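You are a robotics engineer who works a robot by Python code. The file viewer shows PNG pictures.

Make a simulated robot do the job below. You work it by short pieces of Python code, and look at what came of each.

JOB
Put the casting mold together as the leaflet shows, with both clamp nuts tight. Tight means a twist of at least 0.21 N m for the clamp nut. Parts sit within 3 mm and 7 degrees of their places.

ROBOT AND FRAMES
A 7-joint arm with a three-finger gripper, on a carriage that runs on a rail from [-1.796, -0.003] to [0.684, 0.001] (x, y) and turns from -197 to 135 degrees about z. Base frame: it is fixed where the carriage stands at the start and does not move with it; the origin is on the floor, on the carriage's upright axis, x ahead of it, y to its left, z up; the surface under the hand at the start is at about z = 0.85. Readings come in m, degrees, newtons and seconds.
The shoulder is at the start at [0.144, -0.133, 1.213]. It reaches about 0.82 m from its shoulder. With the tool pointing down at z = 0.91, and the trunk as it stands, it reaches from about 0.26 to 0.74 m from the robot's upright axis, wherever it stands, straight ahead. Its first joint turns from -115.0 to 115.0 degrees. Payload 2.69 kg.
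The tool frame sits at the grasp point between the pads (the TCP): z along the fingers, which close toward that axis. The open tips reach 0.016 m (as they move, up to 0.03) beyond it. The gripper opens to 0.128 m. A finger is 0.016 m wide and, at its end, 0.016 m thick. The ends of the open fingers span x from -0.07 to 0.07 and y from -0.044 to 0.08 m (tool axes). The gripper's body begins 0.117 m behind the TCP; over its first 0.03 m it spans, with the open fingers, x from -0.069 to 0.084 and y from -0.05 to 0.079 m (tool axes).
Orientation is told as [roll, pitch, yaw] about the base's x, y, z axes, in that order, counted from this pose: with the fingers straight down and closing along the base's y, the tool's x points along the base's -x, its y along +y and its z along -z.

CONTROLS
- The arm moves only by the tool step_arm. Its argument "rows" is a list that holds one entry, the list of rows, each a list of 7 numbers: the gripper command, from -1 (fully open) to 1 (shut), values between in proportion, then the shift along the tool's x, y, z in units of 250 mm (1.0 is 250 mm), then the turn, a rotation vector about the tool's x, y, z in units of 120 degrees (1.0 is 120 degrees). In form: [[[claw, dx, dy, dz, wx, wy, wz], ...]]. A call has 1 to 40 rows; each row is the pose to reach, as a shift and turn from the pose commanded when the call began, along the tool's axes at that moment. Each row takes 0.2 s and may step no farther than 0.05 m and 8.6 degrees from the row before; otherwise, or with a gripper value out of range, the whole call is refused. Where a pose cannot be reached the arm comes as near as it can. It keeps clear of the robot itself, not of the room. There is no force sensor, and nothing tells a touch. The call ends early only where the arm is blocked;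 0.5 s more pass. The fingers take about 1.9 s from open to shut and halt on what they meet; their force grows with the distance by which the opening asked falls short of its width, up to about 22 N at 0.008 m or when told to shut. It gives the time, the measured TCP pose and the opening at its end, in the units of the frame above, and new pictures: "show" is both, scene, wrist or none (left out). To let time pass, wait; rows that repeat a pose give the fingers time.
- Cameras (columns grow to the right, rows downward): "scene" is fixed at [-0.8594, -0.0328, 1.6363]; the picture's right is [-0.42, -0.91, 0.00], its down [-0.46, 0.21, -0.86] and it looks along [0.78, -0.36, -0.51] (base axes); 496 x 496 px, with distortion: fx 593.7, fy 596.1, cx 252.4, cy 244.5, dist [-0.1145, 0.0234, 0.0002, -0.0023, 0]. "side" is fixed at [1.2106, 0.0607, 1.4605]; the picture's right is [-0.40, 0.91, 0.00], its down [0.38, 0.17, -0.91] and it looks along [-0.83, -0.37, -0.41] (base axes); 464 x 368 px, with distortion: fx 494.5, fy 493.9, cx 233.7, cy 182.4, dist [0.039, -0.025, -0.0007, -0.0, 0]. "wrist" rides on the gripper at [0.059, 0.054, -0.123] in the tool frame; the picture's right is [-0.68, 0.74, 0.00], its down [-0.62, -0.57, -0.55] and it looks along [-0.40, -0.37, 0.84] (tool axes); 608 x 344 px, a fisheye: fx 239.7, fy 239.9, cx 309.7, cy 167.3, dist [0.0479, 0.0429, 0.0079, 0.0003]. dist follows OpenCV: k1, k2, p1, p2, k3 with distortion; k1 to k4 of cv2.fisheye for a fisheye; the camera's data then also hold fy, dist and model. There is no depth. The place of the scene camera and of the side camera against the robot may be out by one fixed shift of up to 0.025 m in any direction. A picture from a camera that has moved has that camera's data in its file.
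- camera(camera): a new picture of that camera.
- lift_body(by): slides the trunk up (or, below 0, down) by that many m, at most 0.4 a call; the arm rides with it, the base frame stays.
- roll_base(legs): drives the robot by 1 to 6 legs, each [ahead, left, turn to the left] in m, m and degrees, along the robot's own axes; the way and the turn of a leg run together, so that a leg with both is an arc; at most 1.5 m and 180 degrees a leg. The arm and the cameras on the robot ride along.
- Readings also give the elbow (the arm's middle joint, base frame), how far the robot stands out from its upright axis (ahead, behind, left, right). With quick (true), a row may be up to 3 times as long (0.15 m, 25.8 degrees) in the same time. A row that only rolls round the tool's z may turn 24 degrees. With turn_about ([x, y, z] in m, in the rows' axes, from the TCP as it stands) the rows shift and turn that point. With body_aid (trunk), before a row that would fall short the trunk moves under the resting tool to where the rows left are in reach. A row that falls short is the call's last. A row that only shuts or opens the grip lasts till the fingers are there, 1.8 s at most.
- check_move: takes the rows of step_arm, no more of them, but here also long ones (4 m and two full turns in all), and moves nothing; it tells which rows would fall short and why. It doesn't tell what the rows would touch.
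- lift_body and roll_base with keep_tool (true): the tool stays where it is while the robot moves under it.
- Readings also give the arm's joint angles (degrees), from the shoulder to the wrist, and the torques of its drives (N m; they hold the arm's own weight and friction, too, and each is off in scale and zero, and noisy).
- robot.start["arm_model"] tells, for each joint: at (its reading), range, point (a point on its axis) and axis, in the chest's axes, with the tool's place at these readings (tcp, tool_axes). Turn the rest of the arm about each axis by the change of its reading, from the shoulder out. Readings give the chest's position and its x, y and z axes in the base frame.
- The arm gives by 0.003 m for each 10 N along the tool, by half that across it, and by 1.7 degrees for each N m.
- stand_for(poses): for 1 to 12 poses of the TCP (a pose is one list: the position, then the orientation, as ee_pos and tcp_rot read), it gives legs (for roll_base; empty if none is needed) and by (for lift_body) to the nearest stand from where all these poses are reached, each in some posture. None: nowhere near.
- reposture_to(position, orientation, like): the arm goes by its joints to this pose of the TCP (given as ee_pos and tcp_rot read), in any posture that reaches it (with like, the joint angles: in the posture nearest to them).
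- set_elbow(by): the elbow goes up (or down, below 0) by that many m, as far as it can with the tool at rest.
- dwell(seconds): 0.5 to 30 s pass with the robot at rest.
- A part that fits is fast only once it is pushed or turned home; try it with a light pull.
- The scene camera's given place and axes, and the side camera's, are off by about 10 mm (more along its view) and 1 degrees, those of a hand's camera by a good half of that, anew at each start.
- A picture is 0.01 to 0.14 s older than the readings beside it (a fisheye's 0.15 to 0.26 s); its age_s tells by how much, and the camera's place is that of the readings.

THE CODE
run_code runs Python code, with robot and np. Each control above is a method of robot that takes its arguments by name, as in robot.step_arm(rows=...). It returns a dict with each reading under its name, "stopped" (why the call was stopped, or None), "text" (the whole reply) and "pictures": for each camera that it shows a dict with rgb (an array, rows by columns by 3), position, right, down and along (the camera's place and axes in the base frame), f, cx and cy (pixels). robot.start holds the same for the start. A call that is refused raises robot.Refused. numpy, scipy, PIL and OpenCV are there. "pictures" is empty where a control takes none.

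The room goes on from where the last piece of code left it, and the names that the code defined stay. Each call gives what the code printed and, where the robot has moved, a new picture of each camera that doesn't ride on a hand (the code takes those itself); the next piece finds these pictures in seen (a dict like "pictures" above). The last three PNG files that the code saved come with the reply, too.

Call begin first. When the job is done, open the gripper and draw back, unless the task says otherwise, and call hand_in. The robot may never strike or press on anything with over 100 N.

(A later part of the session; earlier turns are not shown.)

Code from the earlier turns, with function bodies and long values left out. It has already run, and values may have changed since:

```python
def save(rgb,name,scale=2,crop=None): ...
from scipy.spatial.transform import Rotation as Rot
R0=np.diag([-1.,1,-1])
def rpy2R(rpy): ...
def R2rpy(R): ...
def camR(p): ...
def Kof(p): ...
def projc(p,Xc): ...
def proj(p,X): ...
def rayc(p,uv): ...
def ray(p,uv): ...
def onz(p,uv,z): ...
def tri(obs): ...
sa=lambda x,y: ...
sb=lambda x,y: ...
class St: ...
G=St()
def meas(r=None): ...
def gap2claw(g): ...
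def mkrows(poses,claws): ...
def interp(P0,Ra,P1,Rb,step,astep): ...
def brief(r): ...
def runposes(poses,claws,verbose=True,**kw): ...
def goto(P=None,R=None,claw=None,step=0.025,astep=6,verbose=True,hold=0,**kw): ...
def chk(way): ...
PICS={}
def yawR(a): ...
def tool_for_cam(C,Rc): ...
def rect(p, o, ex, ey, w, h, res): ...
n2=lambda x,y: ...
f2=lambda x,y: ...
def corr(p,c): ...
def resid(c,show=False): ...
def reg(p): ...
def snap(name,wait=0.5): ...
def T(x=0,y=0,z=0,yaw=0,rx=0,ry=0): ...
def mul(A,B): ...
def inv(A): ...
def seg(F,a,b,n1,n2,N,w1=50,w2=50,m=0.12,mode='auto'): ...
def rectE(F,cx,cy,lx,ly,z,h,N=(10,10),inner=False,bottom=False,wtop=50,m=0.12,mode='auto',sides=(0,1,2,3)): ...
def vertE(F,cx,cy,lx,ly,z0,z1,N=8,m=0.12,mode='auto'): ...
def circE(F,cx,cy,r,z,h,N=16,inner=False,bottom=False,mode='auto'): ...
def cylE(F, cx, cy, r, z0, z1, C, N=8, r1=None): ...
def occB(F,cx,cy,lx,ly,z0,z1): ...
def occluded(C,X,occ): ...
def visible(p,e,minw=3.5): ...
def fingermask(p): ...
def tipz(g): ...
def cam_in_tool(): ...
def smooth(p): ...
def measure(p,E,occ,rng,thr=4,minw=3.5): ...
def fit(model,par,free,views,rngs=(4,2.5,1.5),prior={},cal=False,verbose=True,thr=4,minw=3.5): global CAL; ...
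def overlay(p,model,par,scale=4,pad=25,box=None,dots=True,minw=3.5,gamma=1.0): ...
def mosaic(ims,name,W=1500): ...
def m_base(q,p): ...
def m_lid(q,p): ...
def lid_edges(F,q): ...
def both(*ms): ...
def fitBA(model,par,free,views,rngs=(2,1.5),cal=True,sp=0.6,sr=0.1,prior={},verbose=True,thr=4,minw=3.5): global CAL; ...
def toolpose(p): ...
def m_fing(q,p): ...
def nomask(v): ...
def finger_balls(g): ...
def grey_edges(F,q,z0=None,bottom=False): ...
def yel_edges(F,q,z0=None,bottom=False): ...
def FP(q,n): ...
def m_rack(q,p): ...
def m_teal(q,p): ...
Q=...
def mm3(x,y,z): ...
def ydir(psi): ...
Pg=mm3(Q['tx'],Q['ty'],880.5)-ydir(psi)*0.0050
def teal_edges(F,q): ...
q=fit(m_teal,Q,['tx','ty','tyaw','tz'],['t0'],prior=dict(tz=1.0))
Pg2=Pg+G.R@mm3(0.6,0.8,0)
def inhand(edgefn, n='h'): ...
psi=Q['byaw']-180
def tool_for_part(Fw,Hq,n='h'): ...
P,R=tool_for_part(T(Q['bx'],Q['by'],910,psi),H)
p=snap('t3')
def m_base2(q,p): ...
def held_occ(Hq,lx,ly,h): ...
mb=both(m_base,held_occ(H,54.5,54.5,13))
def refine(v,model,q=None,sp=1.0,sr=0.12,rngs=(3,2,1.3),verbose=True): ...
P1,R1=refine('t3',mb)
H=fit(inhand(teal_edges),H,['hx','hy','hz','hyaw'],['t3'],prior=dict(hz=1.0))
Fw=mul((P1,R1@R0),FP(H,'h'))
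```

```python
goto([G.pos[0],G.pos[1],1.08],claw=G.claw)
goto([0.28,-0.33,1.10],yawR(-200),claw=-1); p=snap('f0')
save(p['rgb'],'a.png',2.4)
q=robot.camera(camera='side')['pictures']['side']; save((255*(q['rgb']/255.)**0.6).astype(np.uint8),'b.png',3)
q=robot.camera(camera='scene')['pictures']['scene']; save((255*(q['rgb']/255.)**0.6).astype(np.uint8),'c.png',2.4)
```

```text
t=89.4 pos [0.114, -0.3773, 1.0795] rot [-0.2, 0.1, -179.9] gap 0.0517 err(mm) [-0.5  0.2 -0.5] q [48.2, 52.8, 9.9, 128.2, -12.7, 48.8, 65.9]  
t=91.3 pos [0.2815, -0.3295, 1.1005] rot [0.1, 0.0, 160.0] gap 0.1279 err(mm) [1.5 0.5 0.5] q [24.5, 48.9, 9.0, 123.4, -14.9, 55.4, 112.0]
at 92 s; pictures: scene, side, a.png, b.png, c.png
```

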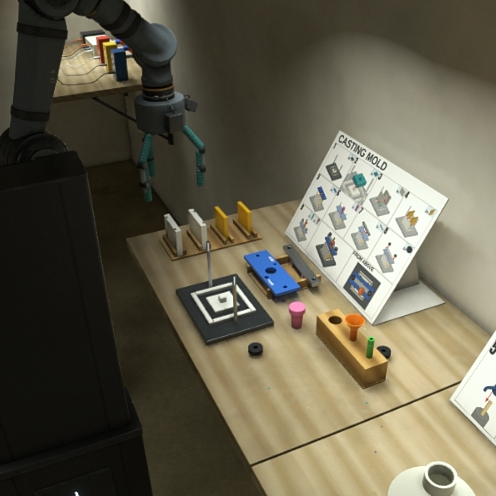

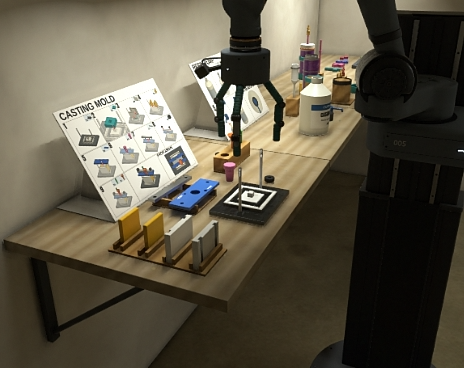

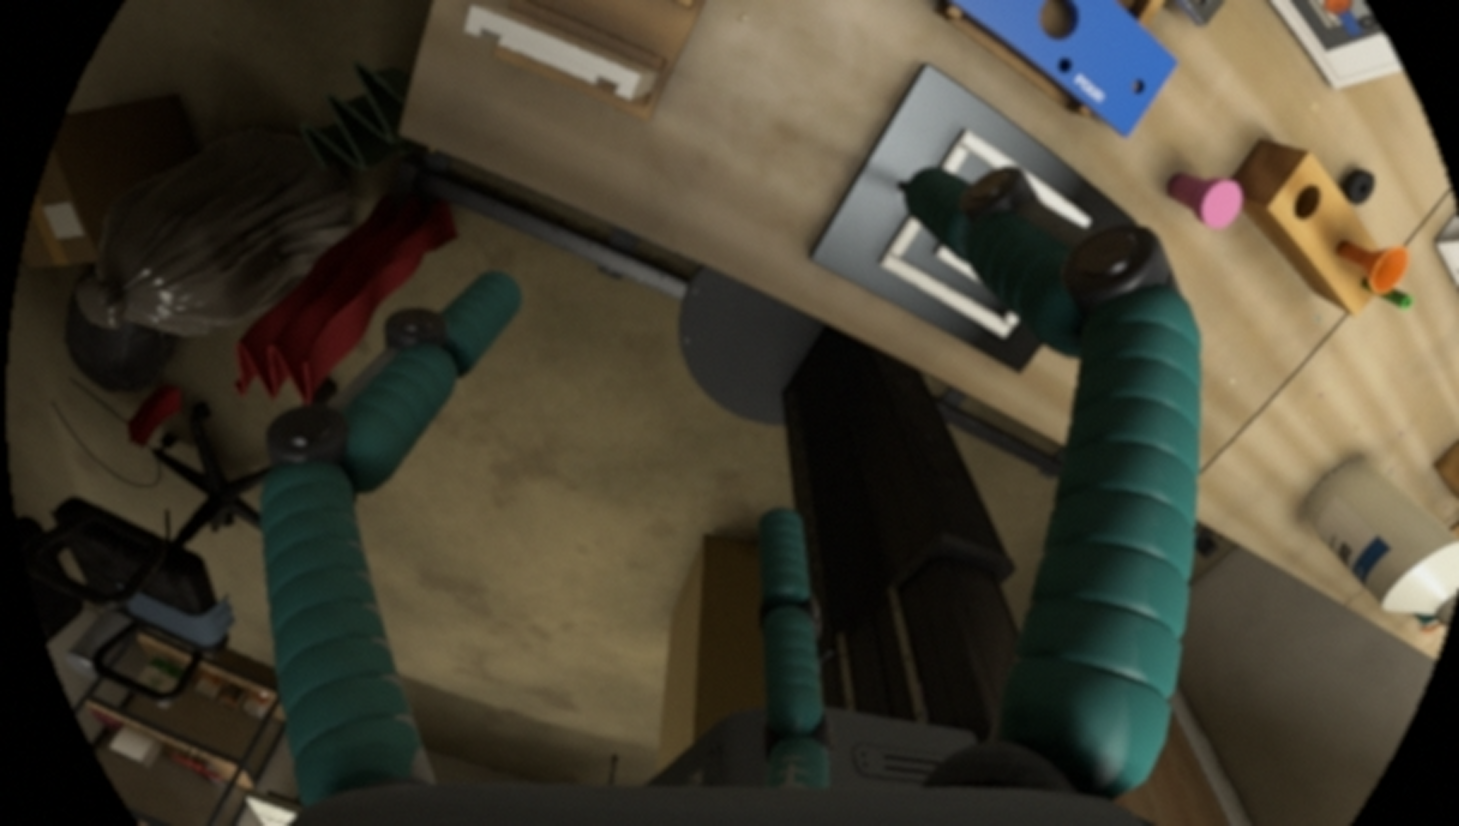

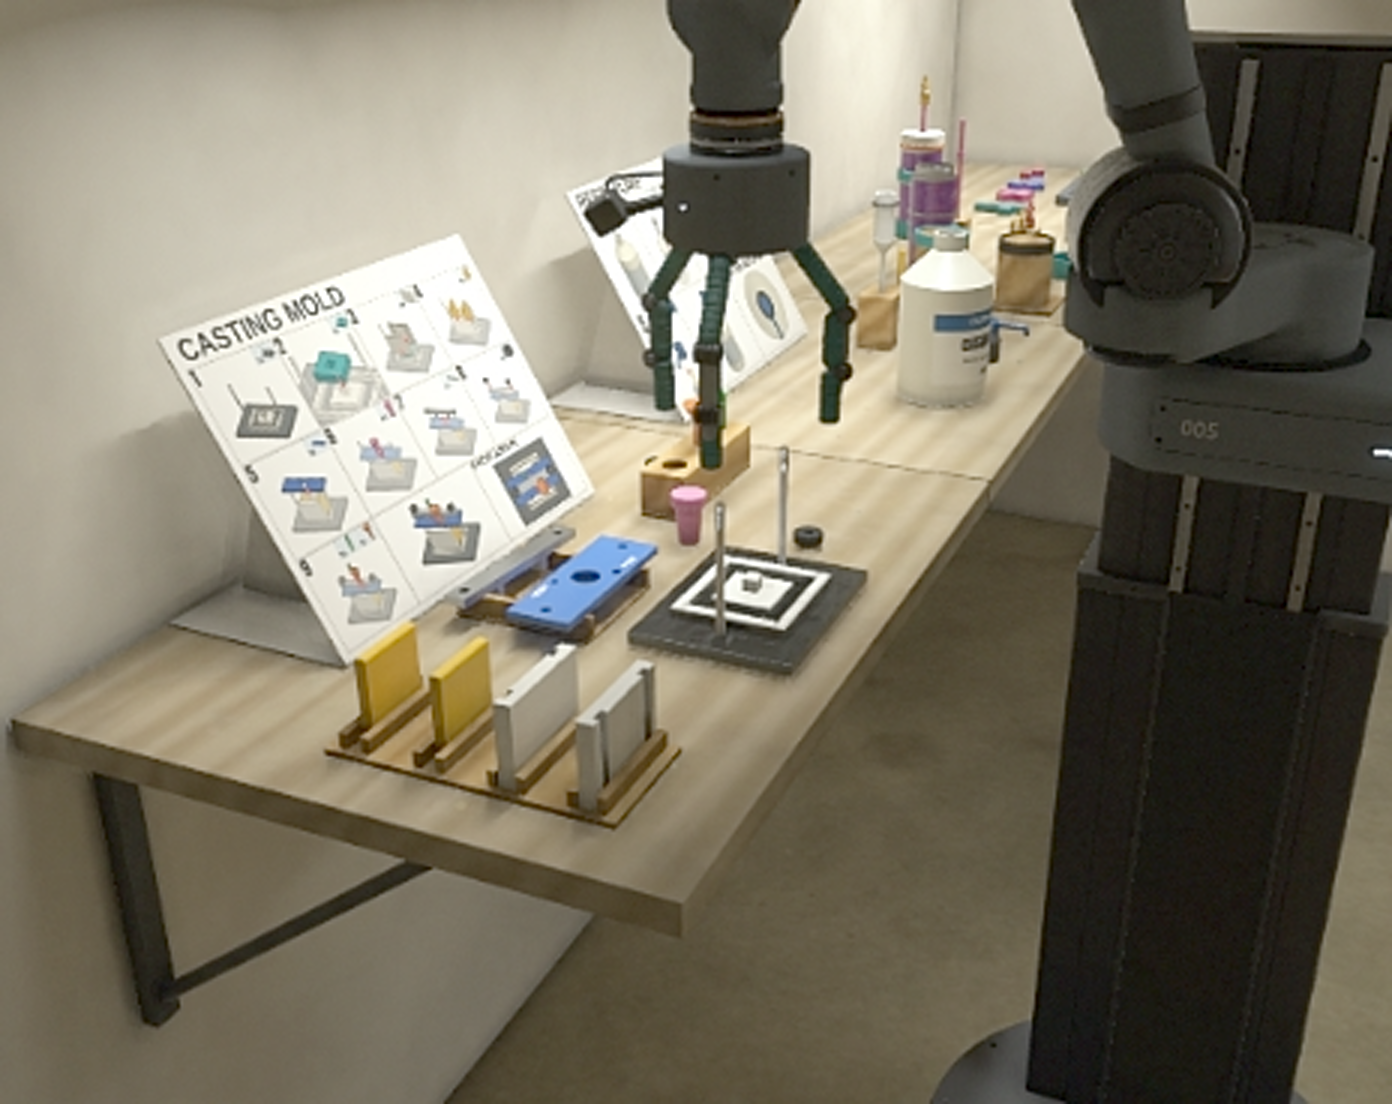

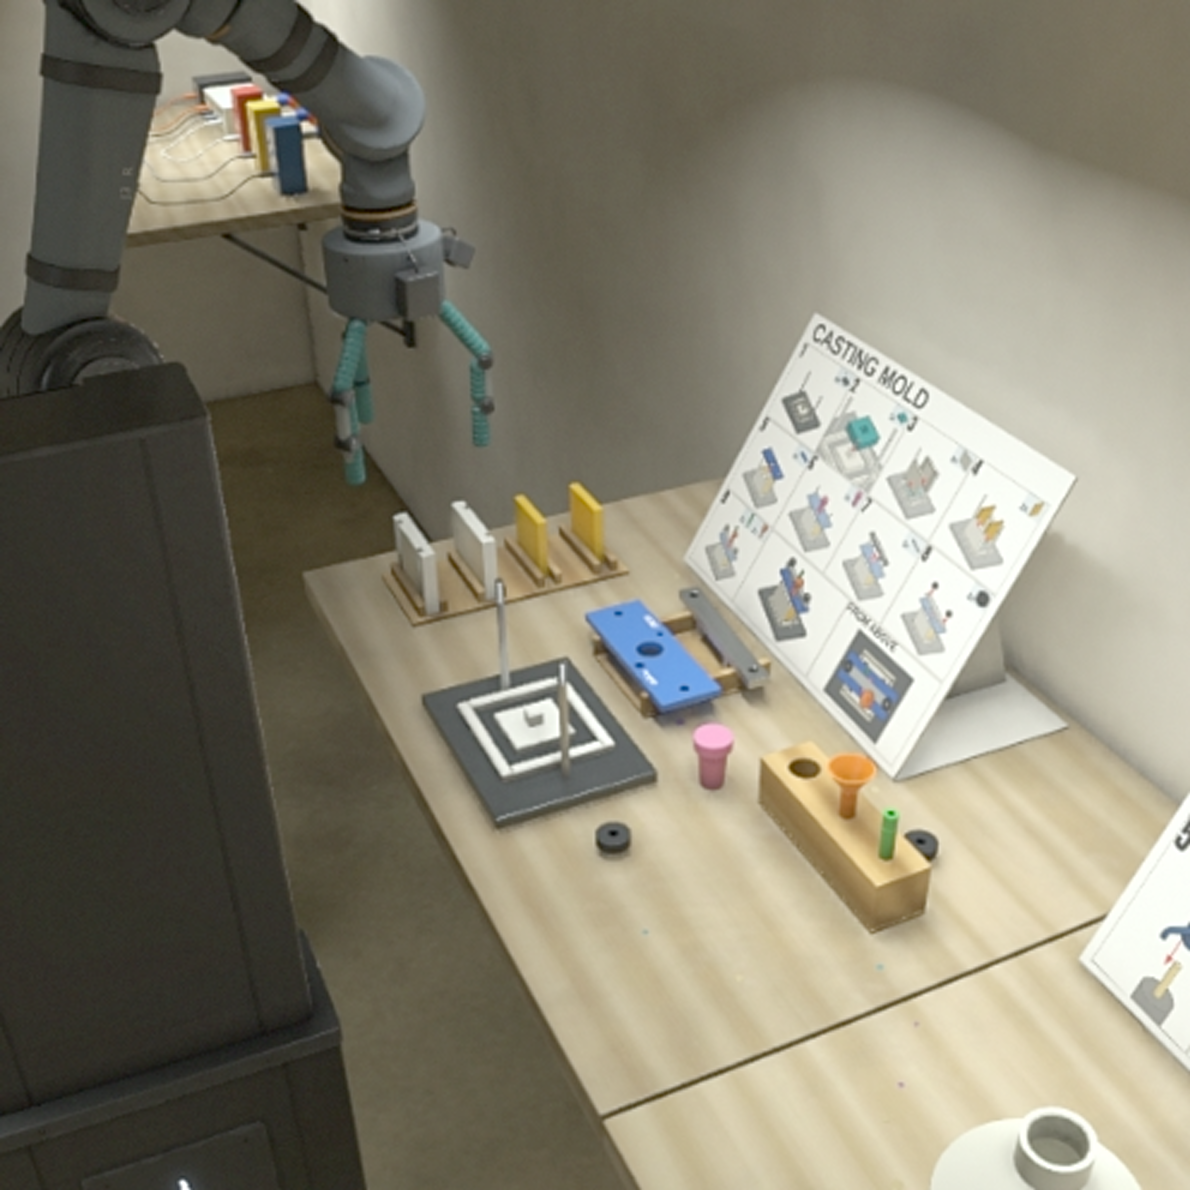

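```python
chk([([0.45,-0.15,1.10],yawR(-110)),([0.45,-0.10,1.05],yawR(-47))])
goto([0.45,-0.15,1.10],yawR(-110),astep=8); p=snap('f1')
goto([0.45,-0.10,1.05],yawR(-47),astep=8); p=snap('f2')
def gam(im,g=0.6): return (255*(im/255.)**g).astype(np.uint8)
save(gam(PICS['f1']['rgb']),'a.png',2.4); save(gam(PICS['f2']['rgb']),'b.png',2.4)
```

```text
every row is in reach
t=95.1 pos [0.4506, -0.1479, 1.1011] rot [-0.1, 0.2, -110.1] gap 0.1279 err(mm) [0.6 2.1 1.1] q [8.5, 19.8, 7.5, 125.5, -14.5, 54.9, 67.2]  
t=97.5 pos [0.4493, -0.0991, 1.0502] rot [0.0, -0.1, -46.8] gap 0.1279 err(mm) [-0.7  0.9  0.2] q [10.8, 5.9, 11.3, 136.4, -9.6, 37.4, 20.5]
at 98 s; pictures: scene, side, a.png, b.png
```

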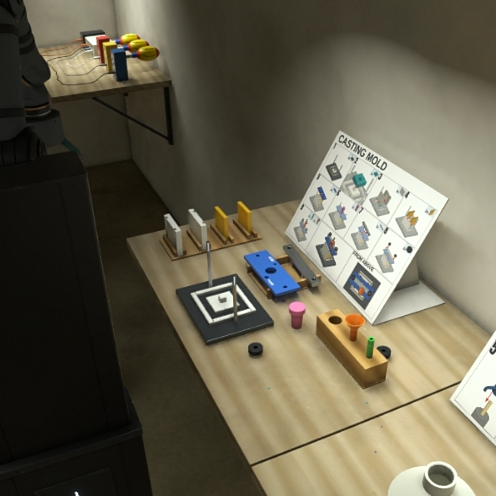

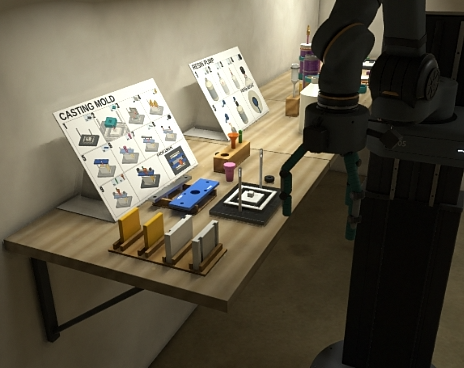

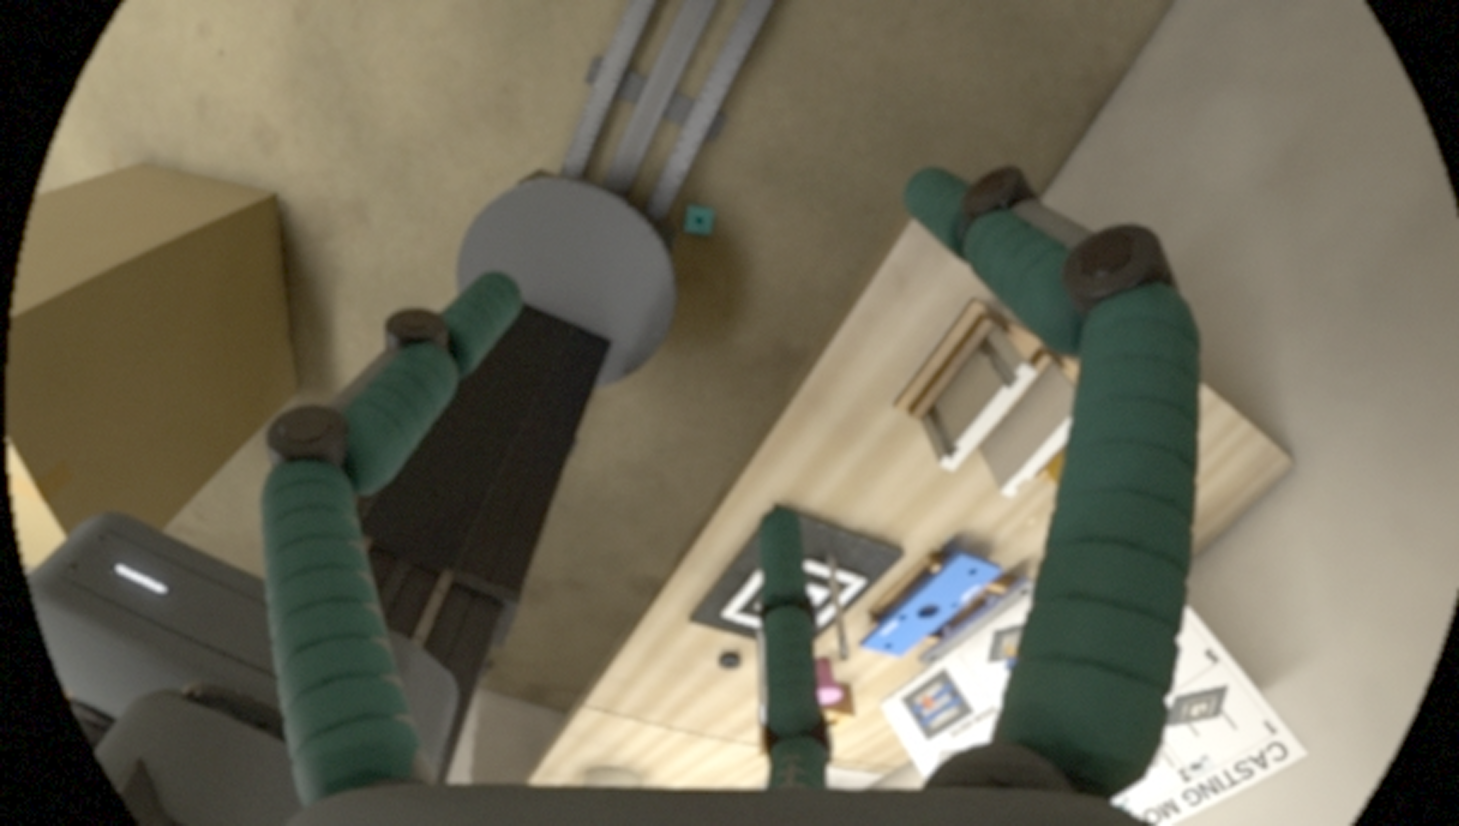

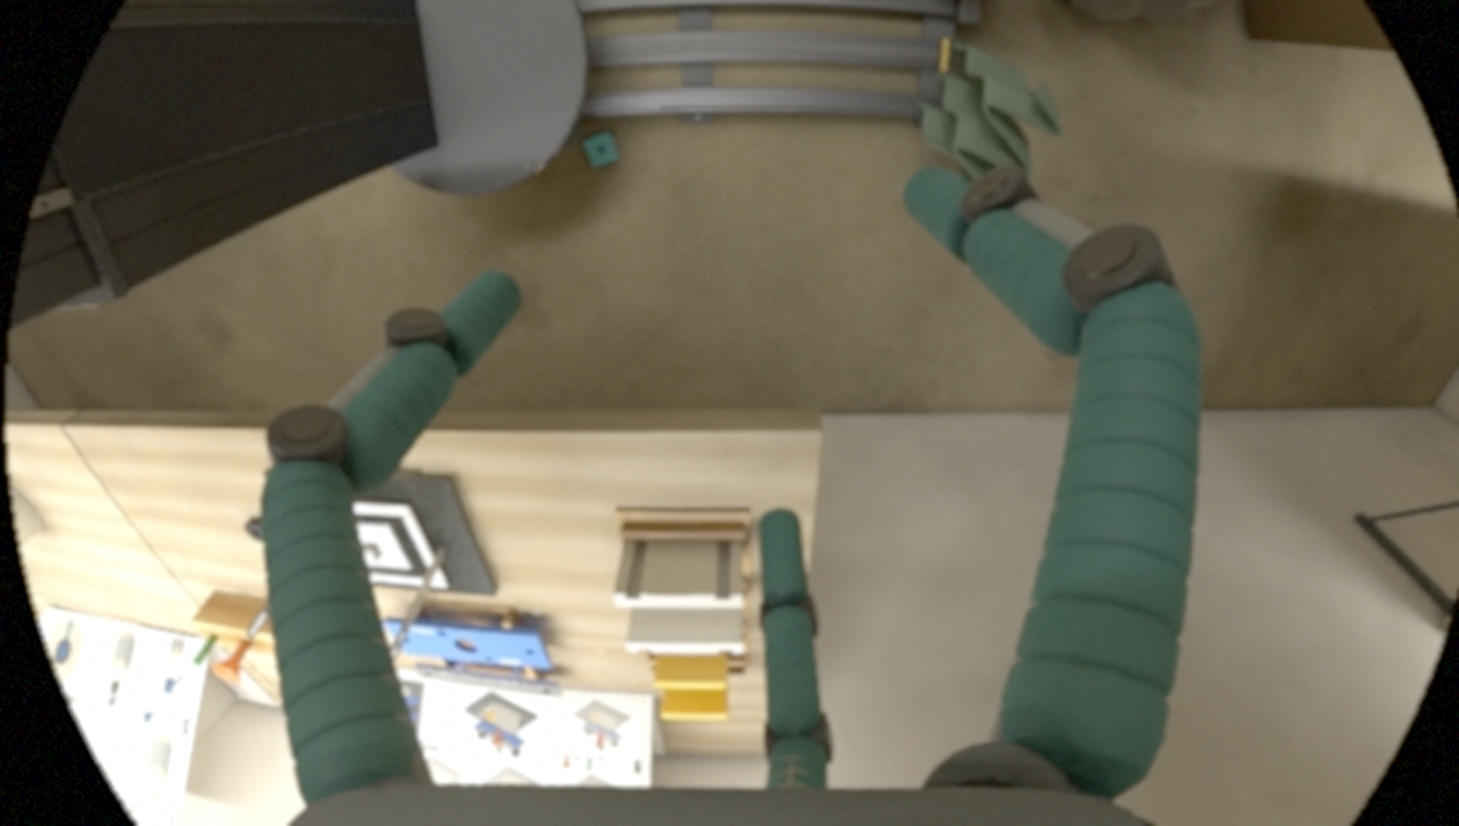

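```python
n24=lambda x,y:np.array([(x+.5)/2.4-.5,(y+.5)/2.4-.5])
print(onz(PICS['f1'],n24(699,220),0.014),onz(PICS['f2'],n24(601,150),0.014))
print('rail edge',onz(PICS['f2'],[n24(620,114),n24(850,114)],0.0),'box',onz(PICS['f1'],[n24(298,398),n24(170,525)],0.0))
def resync(r):
    G.last=r; print(r['text']); G.pos,_=meas(r)
r=robot.roll_base(legs=[[-0.27,0,0]]); resync(r)
```

```text
[[ 0.1742 -0.1916  0.014 ]] [[ 0.1769 -0.1917  0.014 ]]
rail edge [[ 0.2179 -0.1232  0.    ]
 [ 0.6721 -0.1248  0.    ]] box [[-0.8178  0.7133  0.    ]
 [-1.9015  1.3986  0.    ]]
t: 100.2
ee_pos: [0.1784, -0.1003, 1.0495]
tcp_rot: [0.3, 0.1, -47.0]
finger_gap: 0.1279
joint angles: [10.9, 5.9, 11.3, 136.3, -9.4, 37.5, 20.5]
joint torques: [-0.14, 0.13, -7.09, -3.16, 0.1, -0.08, -0.06]
elbow: [0.0313, -0.0558, 1.5079]
trunk travel left (down, up): [-0.85, 0.14]
robot x, y, heading: [-0.2692, -0.0006, -0.1]
stands out: [1.164, 1.736, 0.225, 0.219]
chest position: [-0.2689, -0.0009, 1.2323]
chest axes: [[1.0, 0.0, 0.0007], [0.0, 1.0, 0.0], [-0.0007, 0.0, 1.0]]
at 100 s; pictures: scene, side
```

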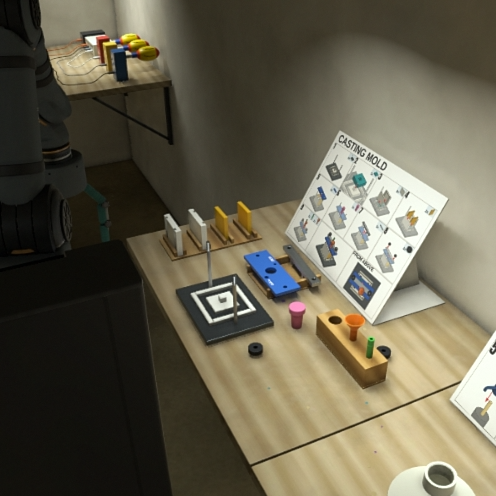

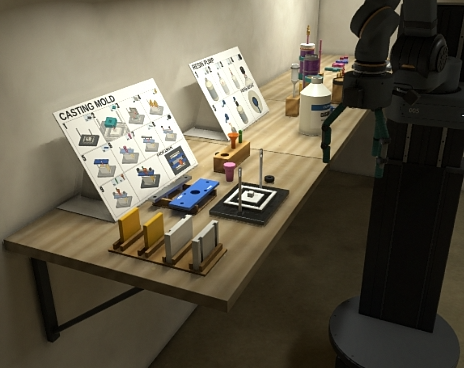

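```python
G.pos=np.array([0.45-0.270,-0.10,1.05])
r=robot.lift_body(by=-0.4); print(r['stopped'],r['ee_pos'],r['trunk travel left (down, up)']); G.last=r; G.pos=G.pos-[0,0,0.4]
assert not r['stopped']
r=robot.lift_body(by=-0.4); print(r['text']); G.last=r; G.pos=G.pos-[0,0,0.4]
p=snap('f3'); save(gam(p['rgb']),'a.png',2.4)
```

```text
None [0.1795, -0.1002, 0.6512] [-0.45, 0.54]
t: 110.7
ee_pos: [0.1782, -0.1, 0.2507]
tcp_rot: [0.2, 0.1, -47.0]
finger_gap: 0.1279
joint angles: [11.2, 5.4, 11.1, 136.3, -9.5, 37.7, 20.7]
joint torques: [0.31, -0.16, -7.16, -3.76, -0.03, 0.04, -0.03]
elbow: [0.028, -0.0575, 0.7097]
trunk travel left (down, up): [-0.05, 0.94]
robot x, y, heading: [-0.2695, -0.0006, -0.1]
stands out: [1.165, 1.736, 0.225, 0.219]
chest position: [-0.2701, -0.0005, 0.4326]
chest axes: [[1.0, 0.0, -0.0001], [0.0, 1.0, 0.0], [0.0001, 0.0, 1.0]]
at 111 s; pictures: scene, side, a.png
```

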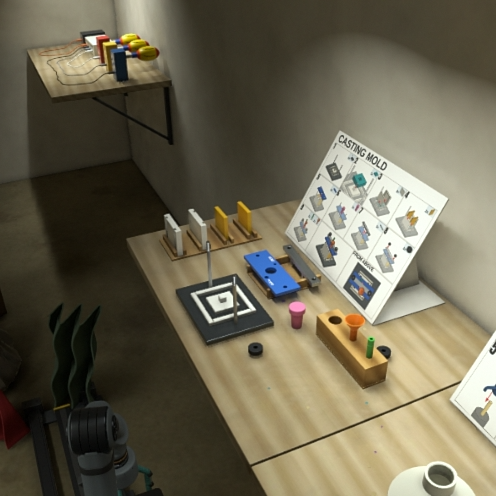

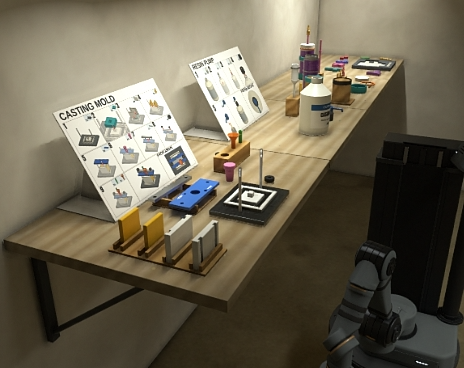

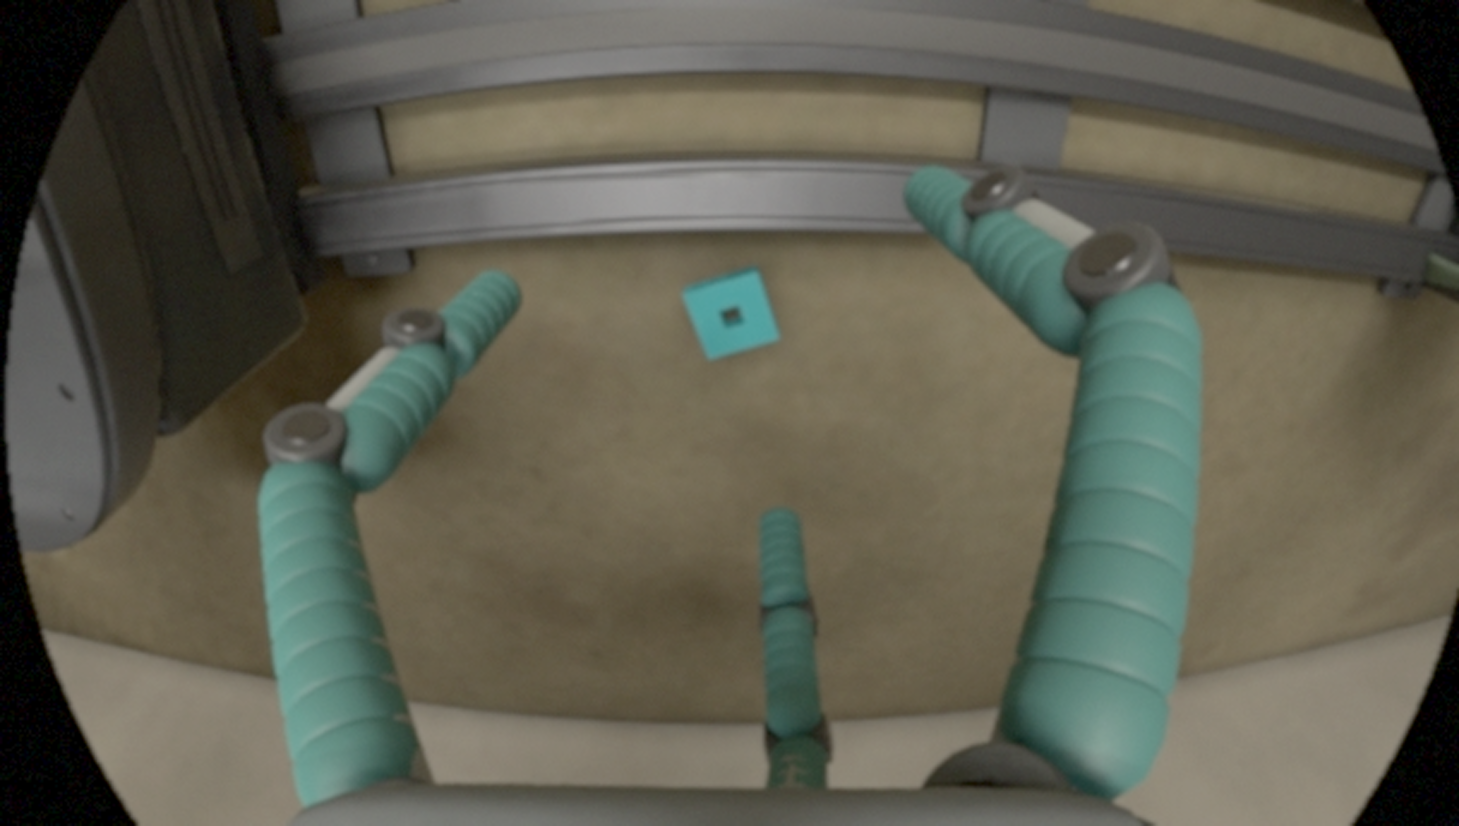

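```python
print(onz(p,[n24(731,316),n24(681,296),n24(760,272),n24(780,339),n24(709,360)],0.014))
r=robot.lift_body(by=-0.03); G.last=r; G.pos=G.pos-[0,0,0.03]
chk([([0.175,-0.20,0.14],yawR(-47)),([0.175,-0.20,0.14],yawR(-160)),([0.175,-0.21,0.03],yawR(-160))])
goto([0.175,-0.20,0.12],yawR(-47)); p=snap('f4')
goto([0.175,-0.20,0.12],yawR(-105),astep=8); p=snap('f5')
goto([0.175,-0.20,0.12],yawR(-160),astep=8); p=snap('f6')
X=onz(PICS['f3'],[n24(731,316),n24(681,296),n24(760,272)],0.014)
Qf=dict(Q,tx=X[0,0]*1000,ty=X[0,1]*1000,tz=14,tyaw=np.degrees(np.arctan2(*(X[2]-X[1])[1::-1])))
Qf=fit(m_teal,Qf,['tx','ty','tz','tyaw'],['f3','f4','f5','f6'],rngs=(5,3,2))
Qf=fitBA(m_teal,Qf,['tx','ty','tz','tyaw','tL','tW','th'],['f3','f4','f5','f6'],cal=False)
mosaic([gam(overlay(v,m_teal,Qf,6,18,dots=False)) for v in ['f4','f5','f6','t0']],'a.png',1500)
```

```text
[[ 0.175  -0.1947  0.014 ]
 [ 0.1401 -0.1788  0.014 ]
 [ 0.1953 -0.1613  0.014 ]
 [ 0.2106 -0.2134  0.014 ]
 [ 0.1582 -0.2307  0.014 ]]
every row is in reach
t=114.5 pos [0.1764, -0.1993, 0.1202] rot [0.2, 0.1, -47.0] gap 0.1279 err(mm) [1.4 0.7 0.2] q [21.3, 9.5, 34.9, 132.4, -3.1, 14.6, 12.0]  
t=117.0 pos [0.1749, -0.1999, 0.1194] rot [0.3, 0.4, -105.5] gap 0.1279 err(mm) [-0.1  0.1 -0.6] q [12.5, 23.6, 35.4, 131.0, -2.0, 15.6, 63.6]  
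t=119.2 pos [0.1754, -0.2004, 0.1196] rot [-0.2, 0.1, -160.4] gap 0.1279 err(mm) [ 0.4 -0.4 -0.4] q [4.0, 35.8, 36.4, 127.5, -3.5, 18.7, 114.7]  
n/mad: [(52, 0.55), (52, 0.27), (52, 0.28), (52, 0.3)]
tx=174.81(0.12), ty=-192.51(0.13), tz=14.72(0.32), tyaw=17.79(0.38)
n/mad: [(52, 0.08), (52, 0.09), (52, 0.04), (52, 0.05)]
tx=174.84(0.45), ty=-192.94(0.45), tz=14.45(1.35), tyaw=17.68(0.17), tL=55.09(0.30), tW=55.44(0.30), th=13.96(0.16)
at 120 s; pictures: scene, side, a.png
```

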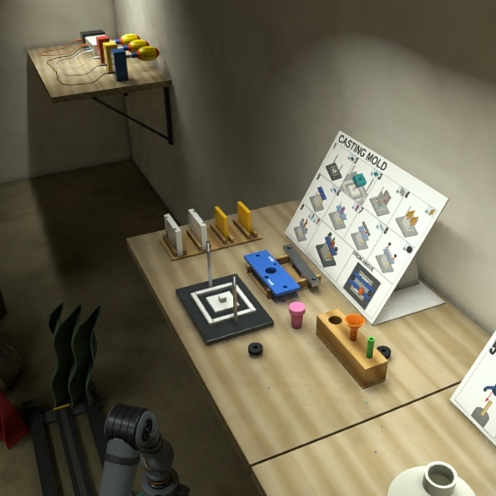

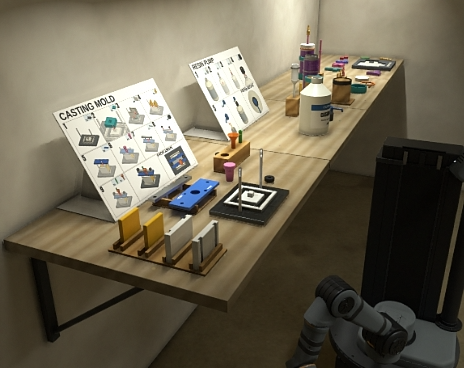

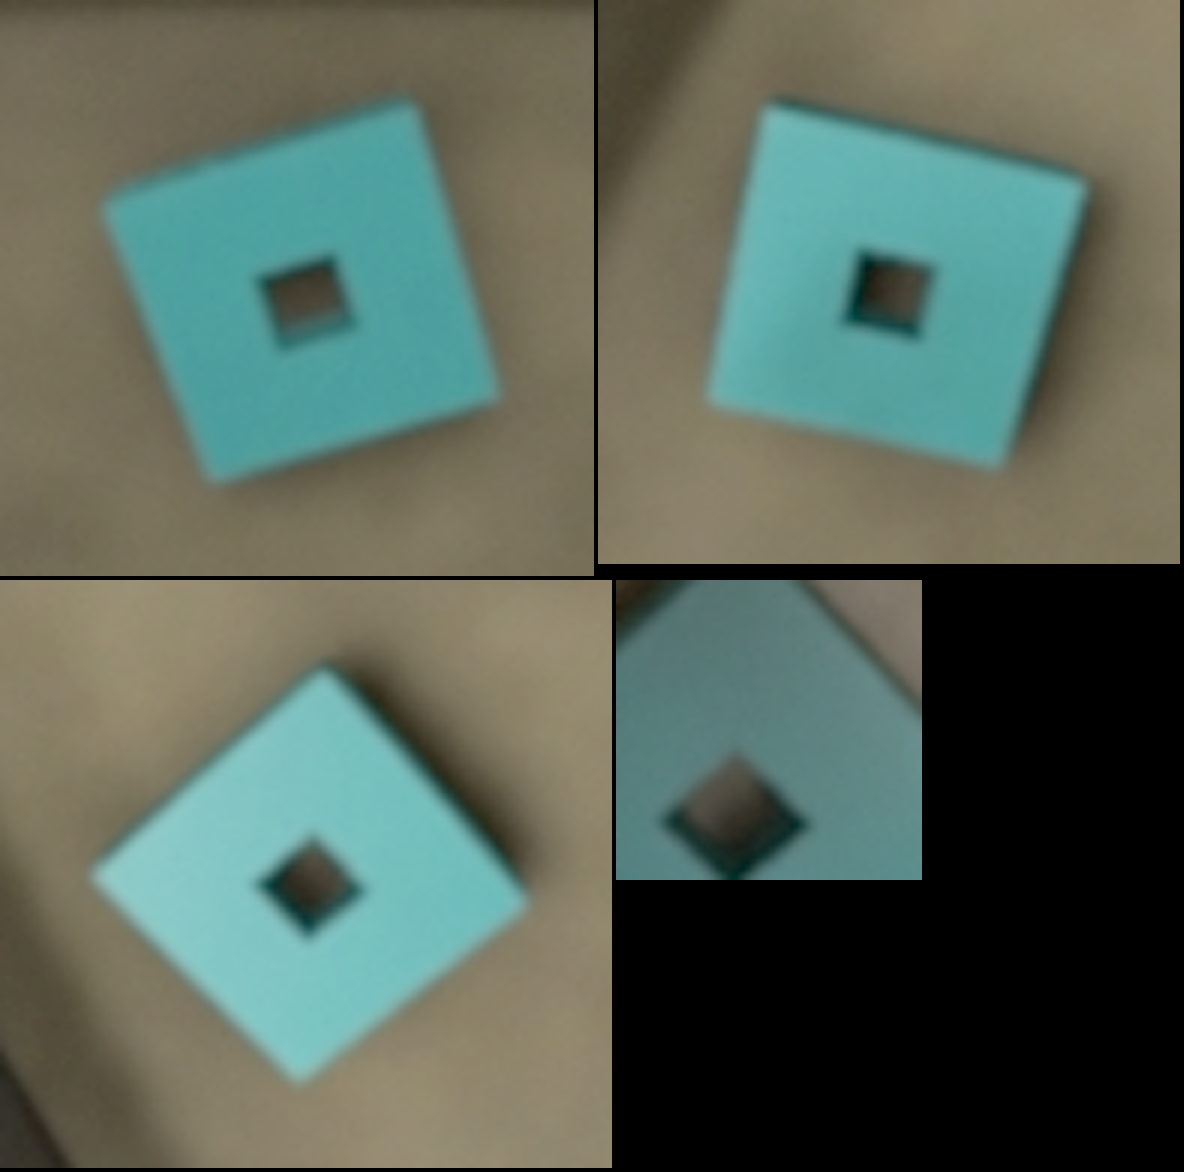

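```python
psi=Qf['tyaw']-180
Pg=mm3(Qf['tx'],Qf['ty'],31.0)+ydir(psi)*0.0200
goto(Pg+[0,0,0.025],yawR(psi),claw=gap2claw(0.088),step=0.015,hold=3); p=snap('f7')
q=fit(m_teal,Qf,['tx','ty','tyaw','tz'],['f7'],prior=dict(tz=1.0))
P,R=toolpose(p); d=R.T@(FP(q,'t')[0]-P)*1000; print('teal in tool',d)
assert abs(d[0])<3 and abs(d[1]+20)<3 and abs(d[2]-41.5)<3
Pg=Pg+G.R@mm3(d[0]*.7,(d[1]+20)*.7,(d[2]-41.5)*.5)
goto(Pg,step=0.008)
goto(claw=1,hold=2); p=snap('f8')
goto(G.pos+[0,0,0.02],step=0.01); p=snap('f9')
H=dict(Q,tL=54.8,tW=54.8,th=14.1,hx=0,hy=-20,hz=-16.5,hyaw=0,hrx=0,hry=0)
H=fit(inhand(teal_edges),H,['hx','hy','hz','hyaw'],['f9'],prior=dict(hz=1.0,hrx=2,hry=2))
for d in ([0.04,0,0],[-0.04,0,0]): goto(G.pos+d)
p=snap('f10',4)
H2=fit(inhand(teal_edges),H,['hx','hy','hz','hyaw'],['f10'],prior=dict(hz=1.0,hrx=2,hry=2))
mosaic([gam(overlay(v,inhand(teal_edges),H,4,45)) for v in ['f8','f9','f10']],'a.png',1500)
```

```text
t=121.3 pos [0.1814, -0.2105, 0.0563] rot [0.2, -0.1, -162.3] gap 0.0883 err(mm) [0.5 1.5 0.3] q [3.4, 37.3, 50.0, 122.1, -2.6, 8.9, 119.8]  
n/mad: [(52, 0.04)]
tx=174.20(0.22), ty=-192.15(0.17), tyaw=17.80(0.31), tz=14.72(0.46)
teal in tool [ -0.3548 -20.0729  42.6255]
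t=123.0 pos [0.1822, -0.2111, 0.0298] rot [0.2, -0.1, -162.3] gap 0.0883 err(mm) [ 1.5  0.9 -0.6] q [3.0, 37.8, 55.2, 120.1, -1.9, 5.4, 120.8]  
t=128.5 pos [0.1823, -0.211, 0.0299] rot [0.2, -0.1, -162.3] gap 0.0634 err(mm) [ 1.6  1.  -0.5] q [3.0, 37.8, 55.1, 120.1, -1.6, 5.3, 120.5]  
t=130.1 pos [0.1805, -0.2126, 0.0507] rot [0.2, -0.1, -162.3] gap 0.0634 err(mm) [-0.2 -0.6  0.3] q [3.1, 37.7, 51.1, 121.7, -2.3, 8.2, 119.8]  
n/mad: [(38, 0.09)]
hx=0.14(0.26), hy=-19.16(0.27), hz=-15.89(0.55), hyaw=0.02(0.40)
t=131.9 pos [0.221, -0.2104, 0.0503] rot [0.3, 0.0, -162.2] gap 0.0634 err(mm) [ 0.3  1.6 -0.1] q [2.9, 33.5, 53.2, 113.0, -4.2, 15.8, 122.2]  
t=132.8 pos [0.1816, -0.2128, 0.0503] rot [0.2, 0.0, -162.3] gap 0.0634 err(mm) [ 0.9 -0.8 -0.1] q [2.8, 38.2, 51.1, 121.6, -2.1, 8.3, 119.4]  
n/mad: [(38, 0.08)]
hx=0.12(0.26), hy=-19.14(0.27), hz=-15.83(0.53), hyaw=0.02(0.39)
at 137 s; pictures: scene, side, a.png
```

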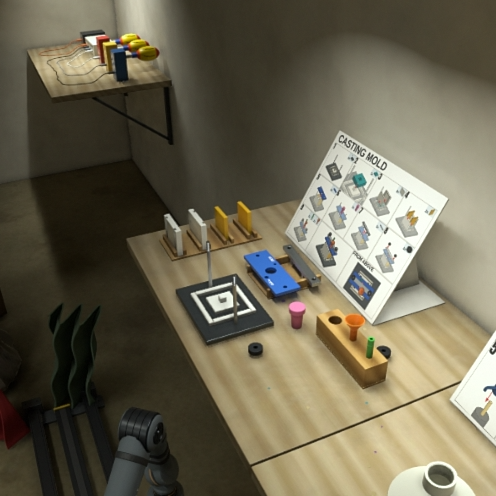

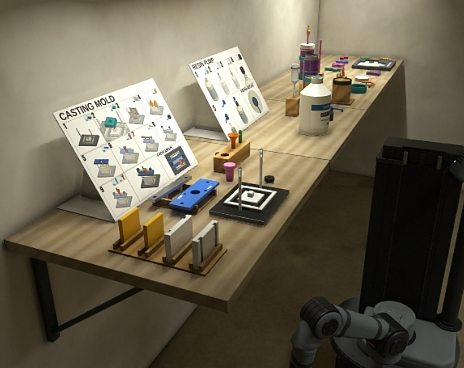

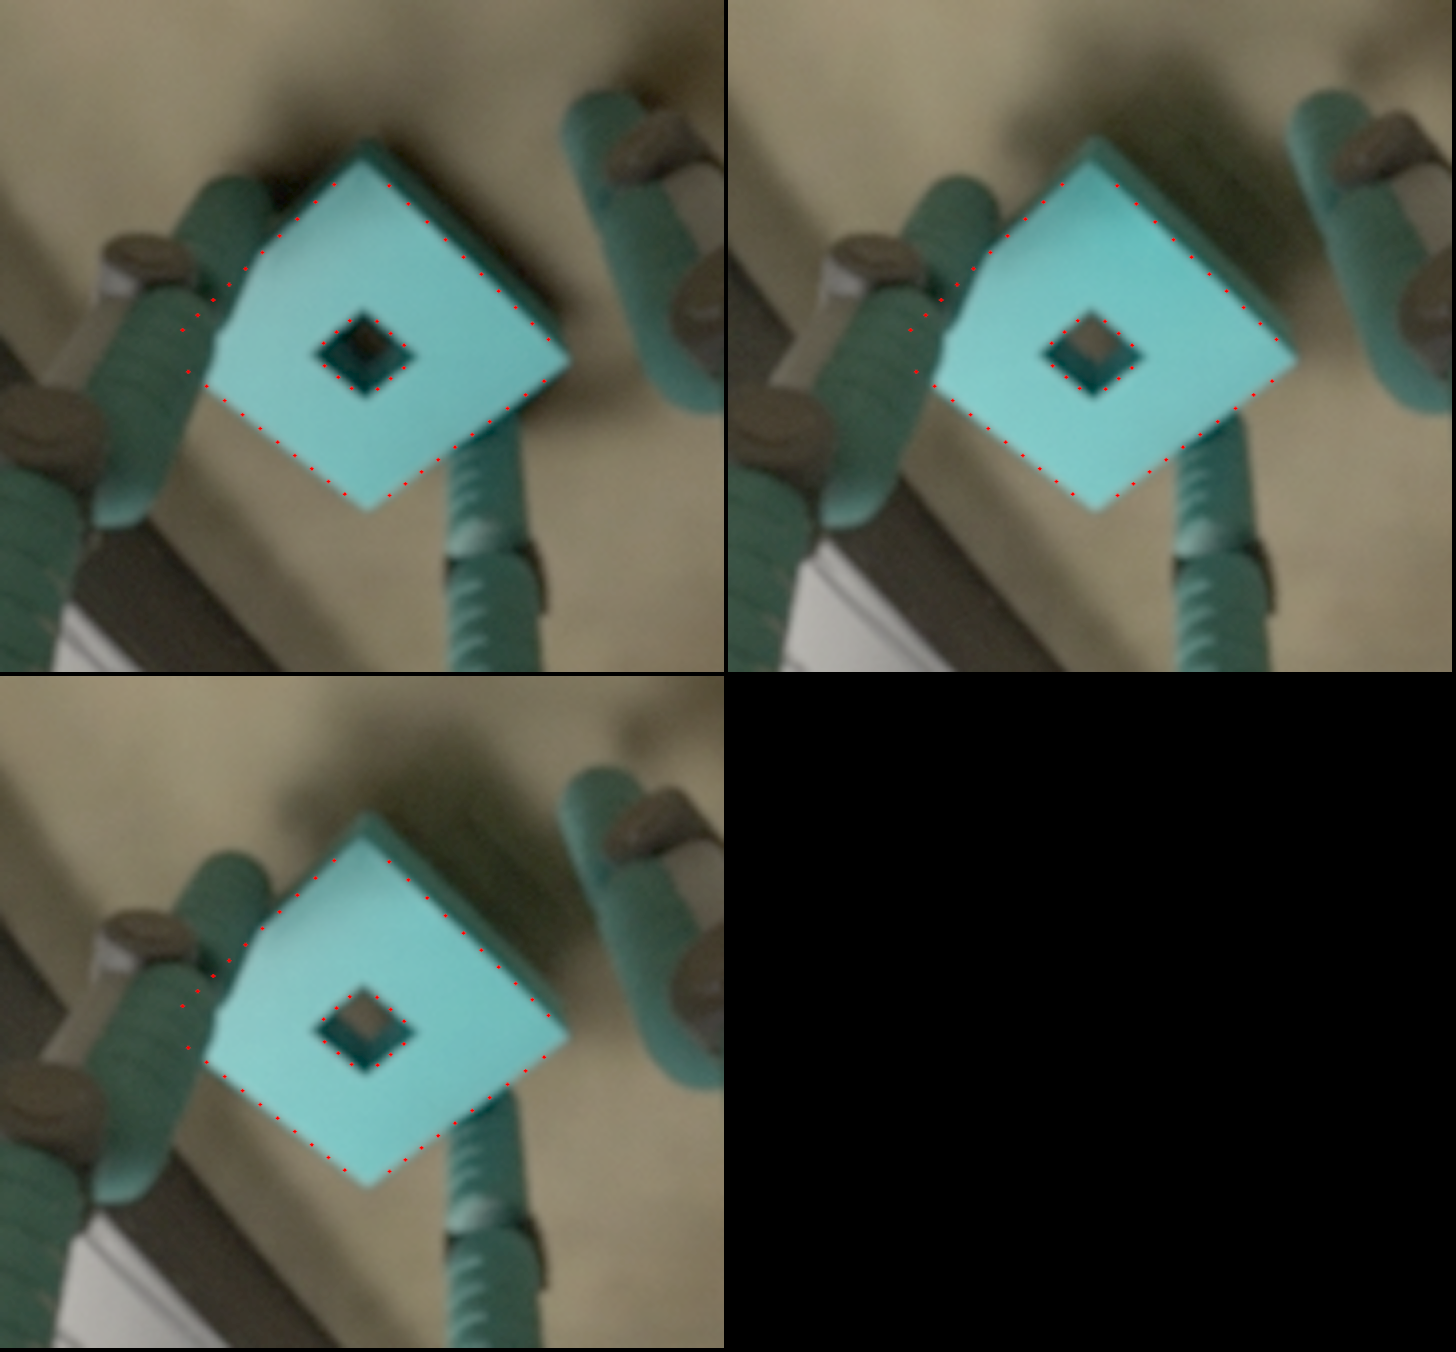

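```python
goto([G.pos[0],G.pos[1],0.20],step=0.015)
r=goto([0.18,-0.09,0.22],yawR(-90),step=0.015,astep=5); print(r['stands out'],r['elbow'],r['trunk travel left (down, up)'])
p=snap('f11'); H2=fit(inhand(teal_edges),H,['hx','hy','hz','hyaw'],['f11'],prior=dict(hz=1.0))
assert r['stands out'][3]<0.245 and abs(H2['hz']-H['hz'])<1.5
for by in (0.4,0.4,0.03):
    r=robot.lift_body(by=by); G.last=r; G.pos=G.pos+[0,0,by]; print(r['stopped'],r['ee_pos'],r['finger_gap'],r['trunk travel left (down, up)'])
    assert not r['stopped']
p=snap('f12'); H2=fit(inhand(teal_edges),H,['hx','hy','hz','hyaw'],['f12'],prior=dict(hz=1.0))
save(p['rgb'],'a.png',1.5)
```

```text
t=141.4 pos [0.181, -0.2122, 0.2006] rot [0.2, -0.1, -162.3] gap 0.0634 err(mm) [ 0.3 -0.2  0.6] q [5.4, 34.6, 23.4, 122.6, -10.2, 39.4, 112.3]  
t=144.9 pos [0.1805, -0.0902, 0.2203] rot [0.1, 0.0, -90.0] gap 0.0634 err(mm) [ 0.5 -0.2  0.3] q [4.0, 14.7, 11.3, 136.0, -9.7, 37.8, 61.7]  
[1.165, 1.736, 0.225, 0.219] [0.0342, -0.0376, 0.6746] [-0.02, 0.97]
n/mad: [(38, 0.06)]
hx=-0.11(0.23), hy=-18.92(0.24), hz=-15.41(0.50), hyaw=0.04(0.37)
None [0.1798, -0.0902, 0.6186] 0.0634 [-0.42, 0.57]
None [0.1801, -0.0917, 1.018] 0.0634 [-0.82, 0.17]
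None [0.1799, -0.0891, 1.0493] 0.0634 [-0.85, 0.14]
n/mad: [(27, 0.26)]
hx=-2.27(0.77), hy=-16.42(1.07), hz=-11.18(1.73), hyaw=3.80(1.39)
at 158 s; pictures: scene, side, a.png
```

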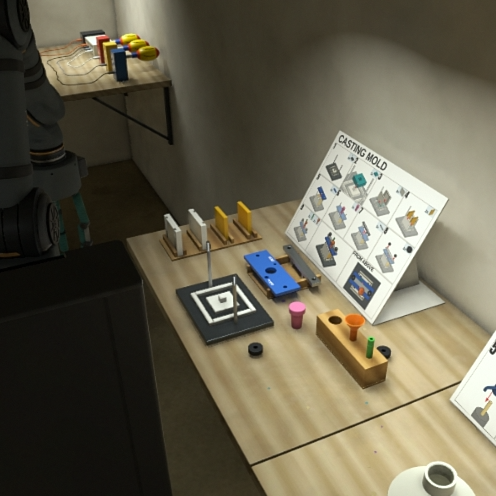

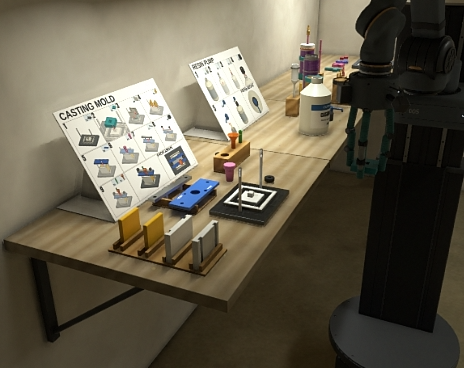

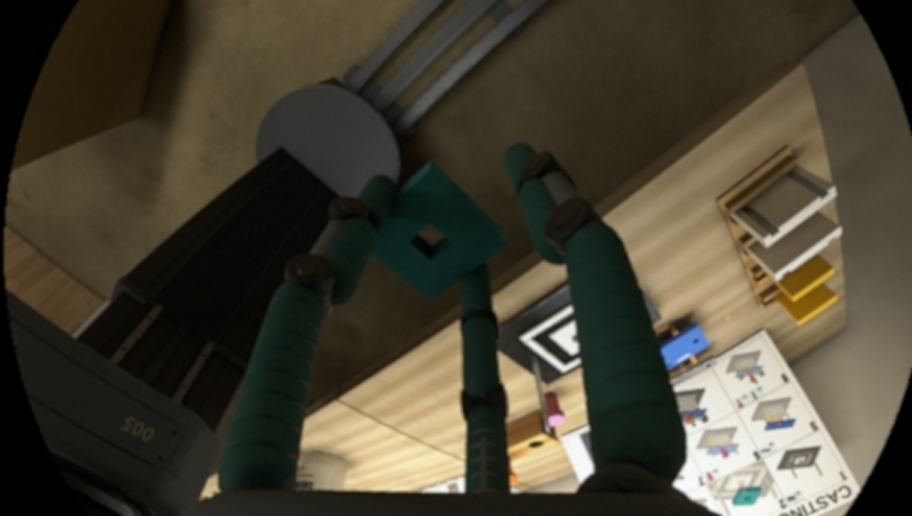

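```python
H2=fit(inhand(teal_edges),H,['hx','hy','hz','hyaw','hrx','hry'],['f12'],prior=dict(hz=0.5,hx=0.5,hy=0.5),rngs=(5,3,2,1.5),thr=2)
mosaic([gam(overlay(v,inhand(teal_edges),h,5,25),0.5) for v,h in [('f10',H),('f11',H),('f12',H),('f12',H2)]],'a.png',1500)
```

```text
n/mad: [(31, 0.03)]
hx=-3.91(0.84), hy=-13.65(0.98), hz=-9.31(2.36), hyaw=-0.27(0.70), hrx=-1.39(1.70), hry=0.64(2.18)
at 158 s; pictures: a.png
```

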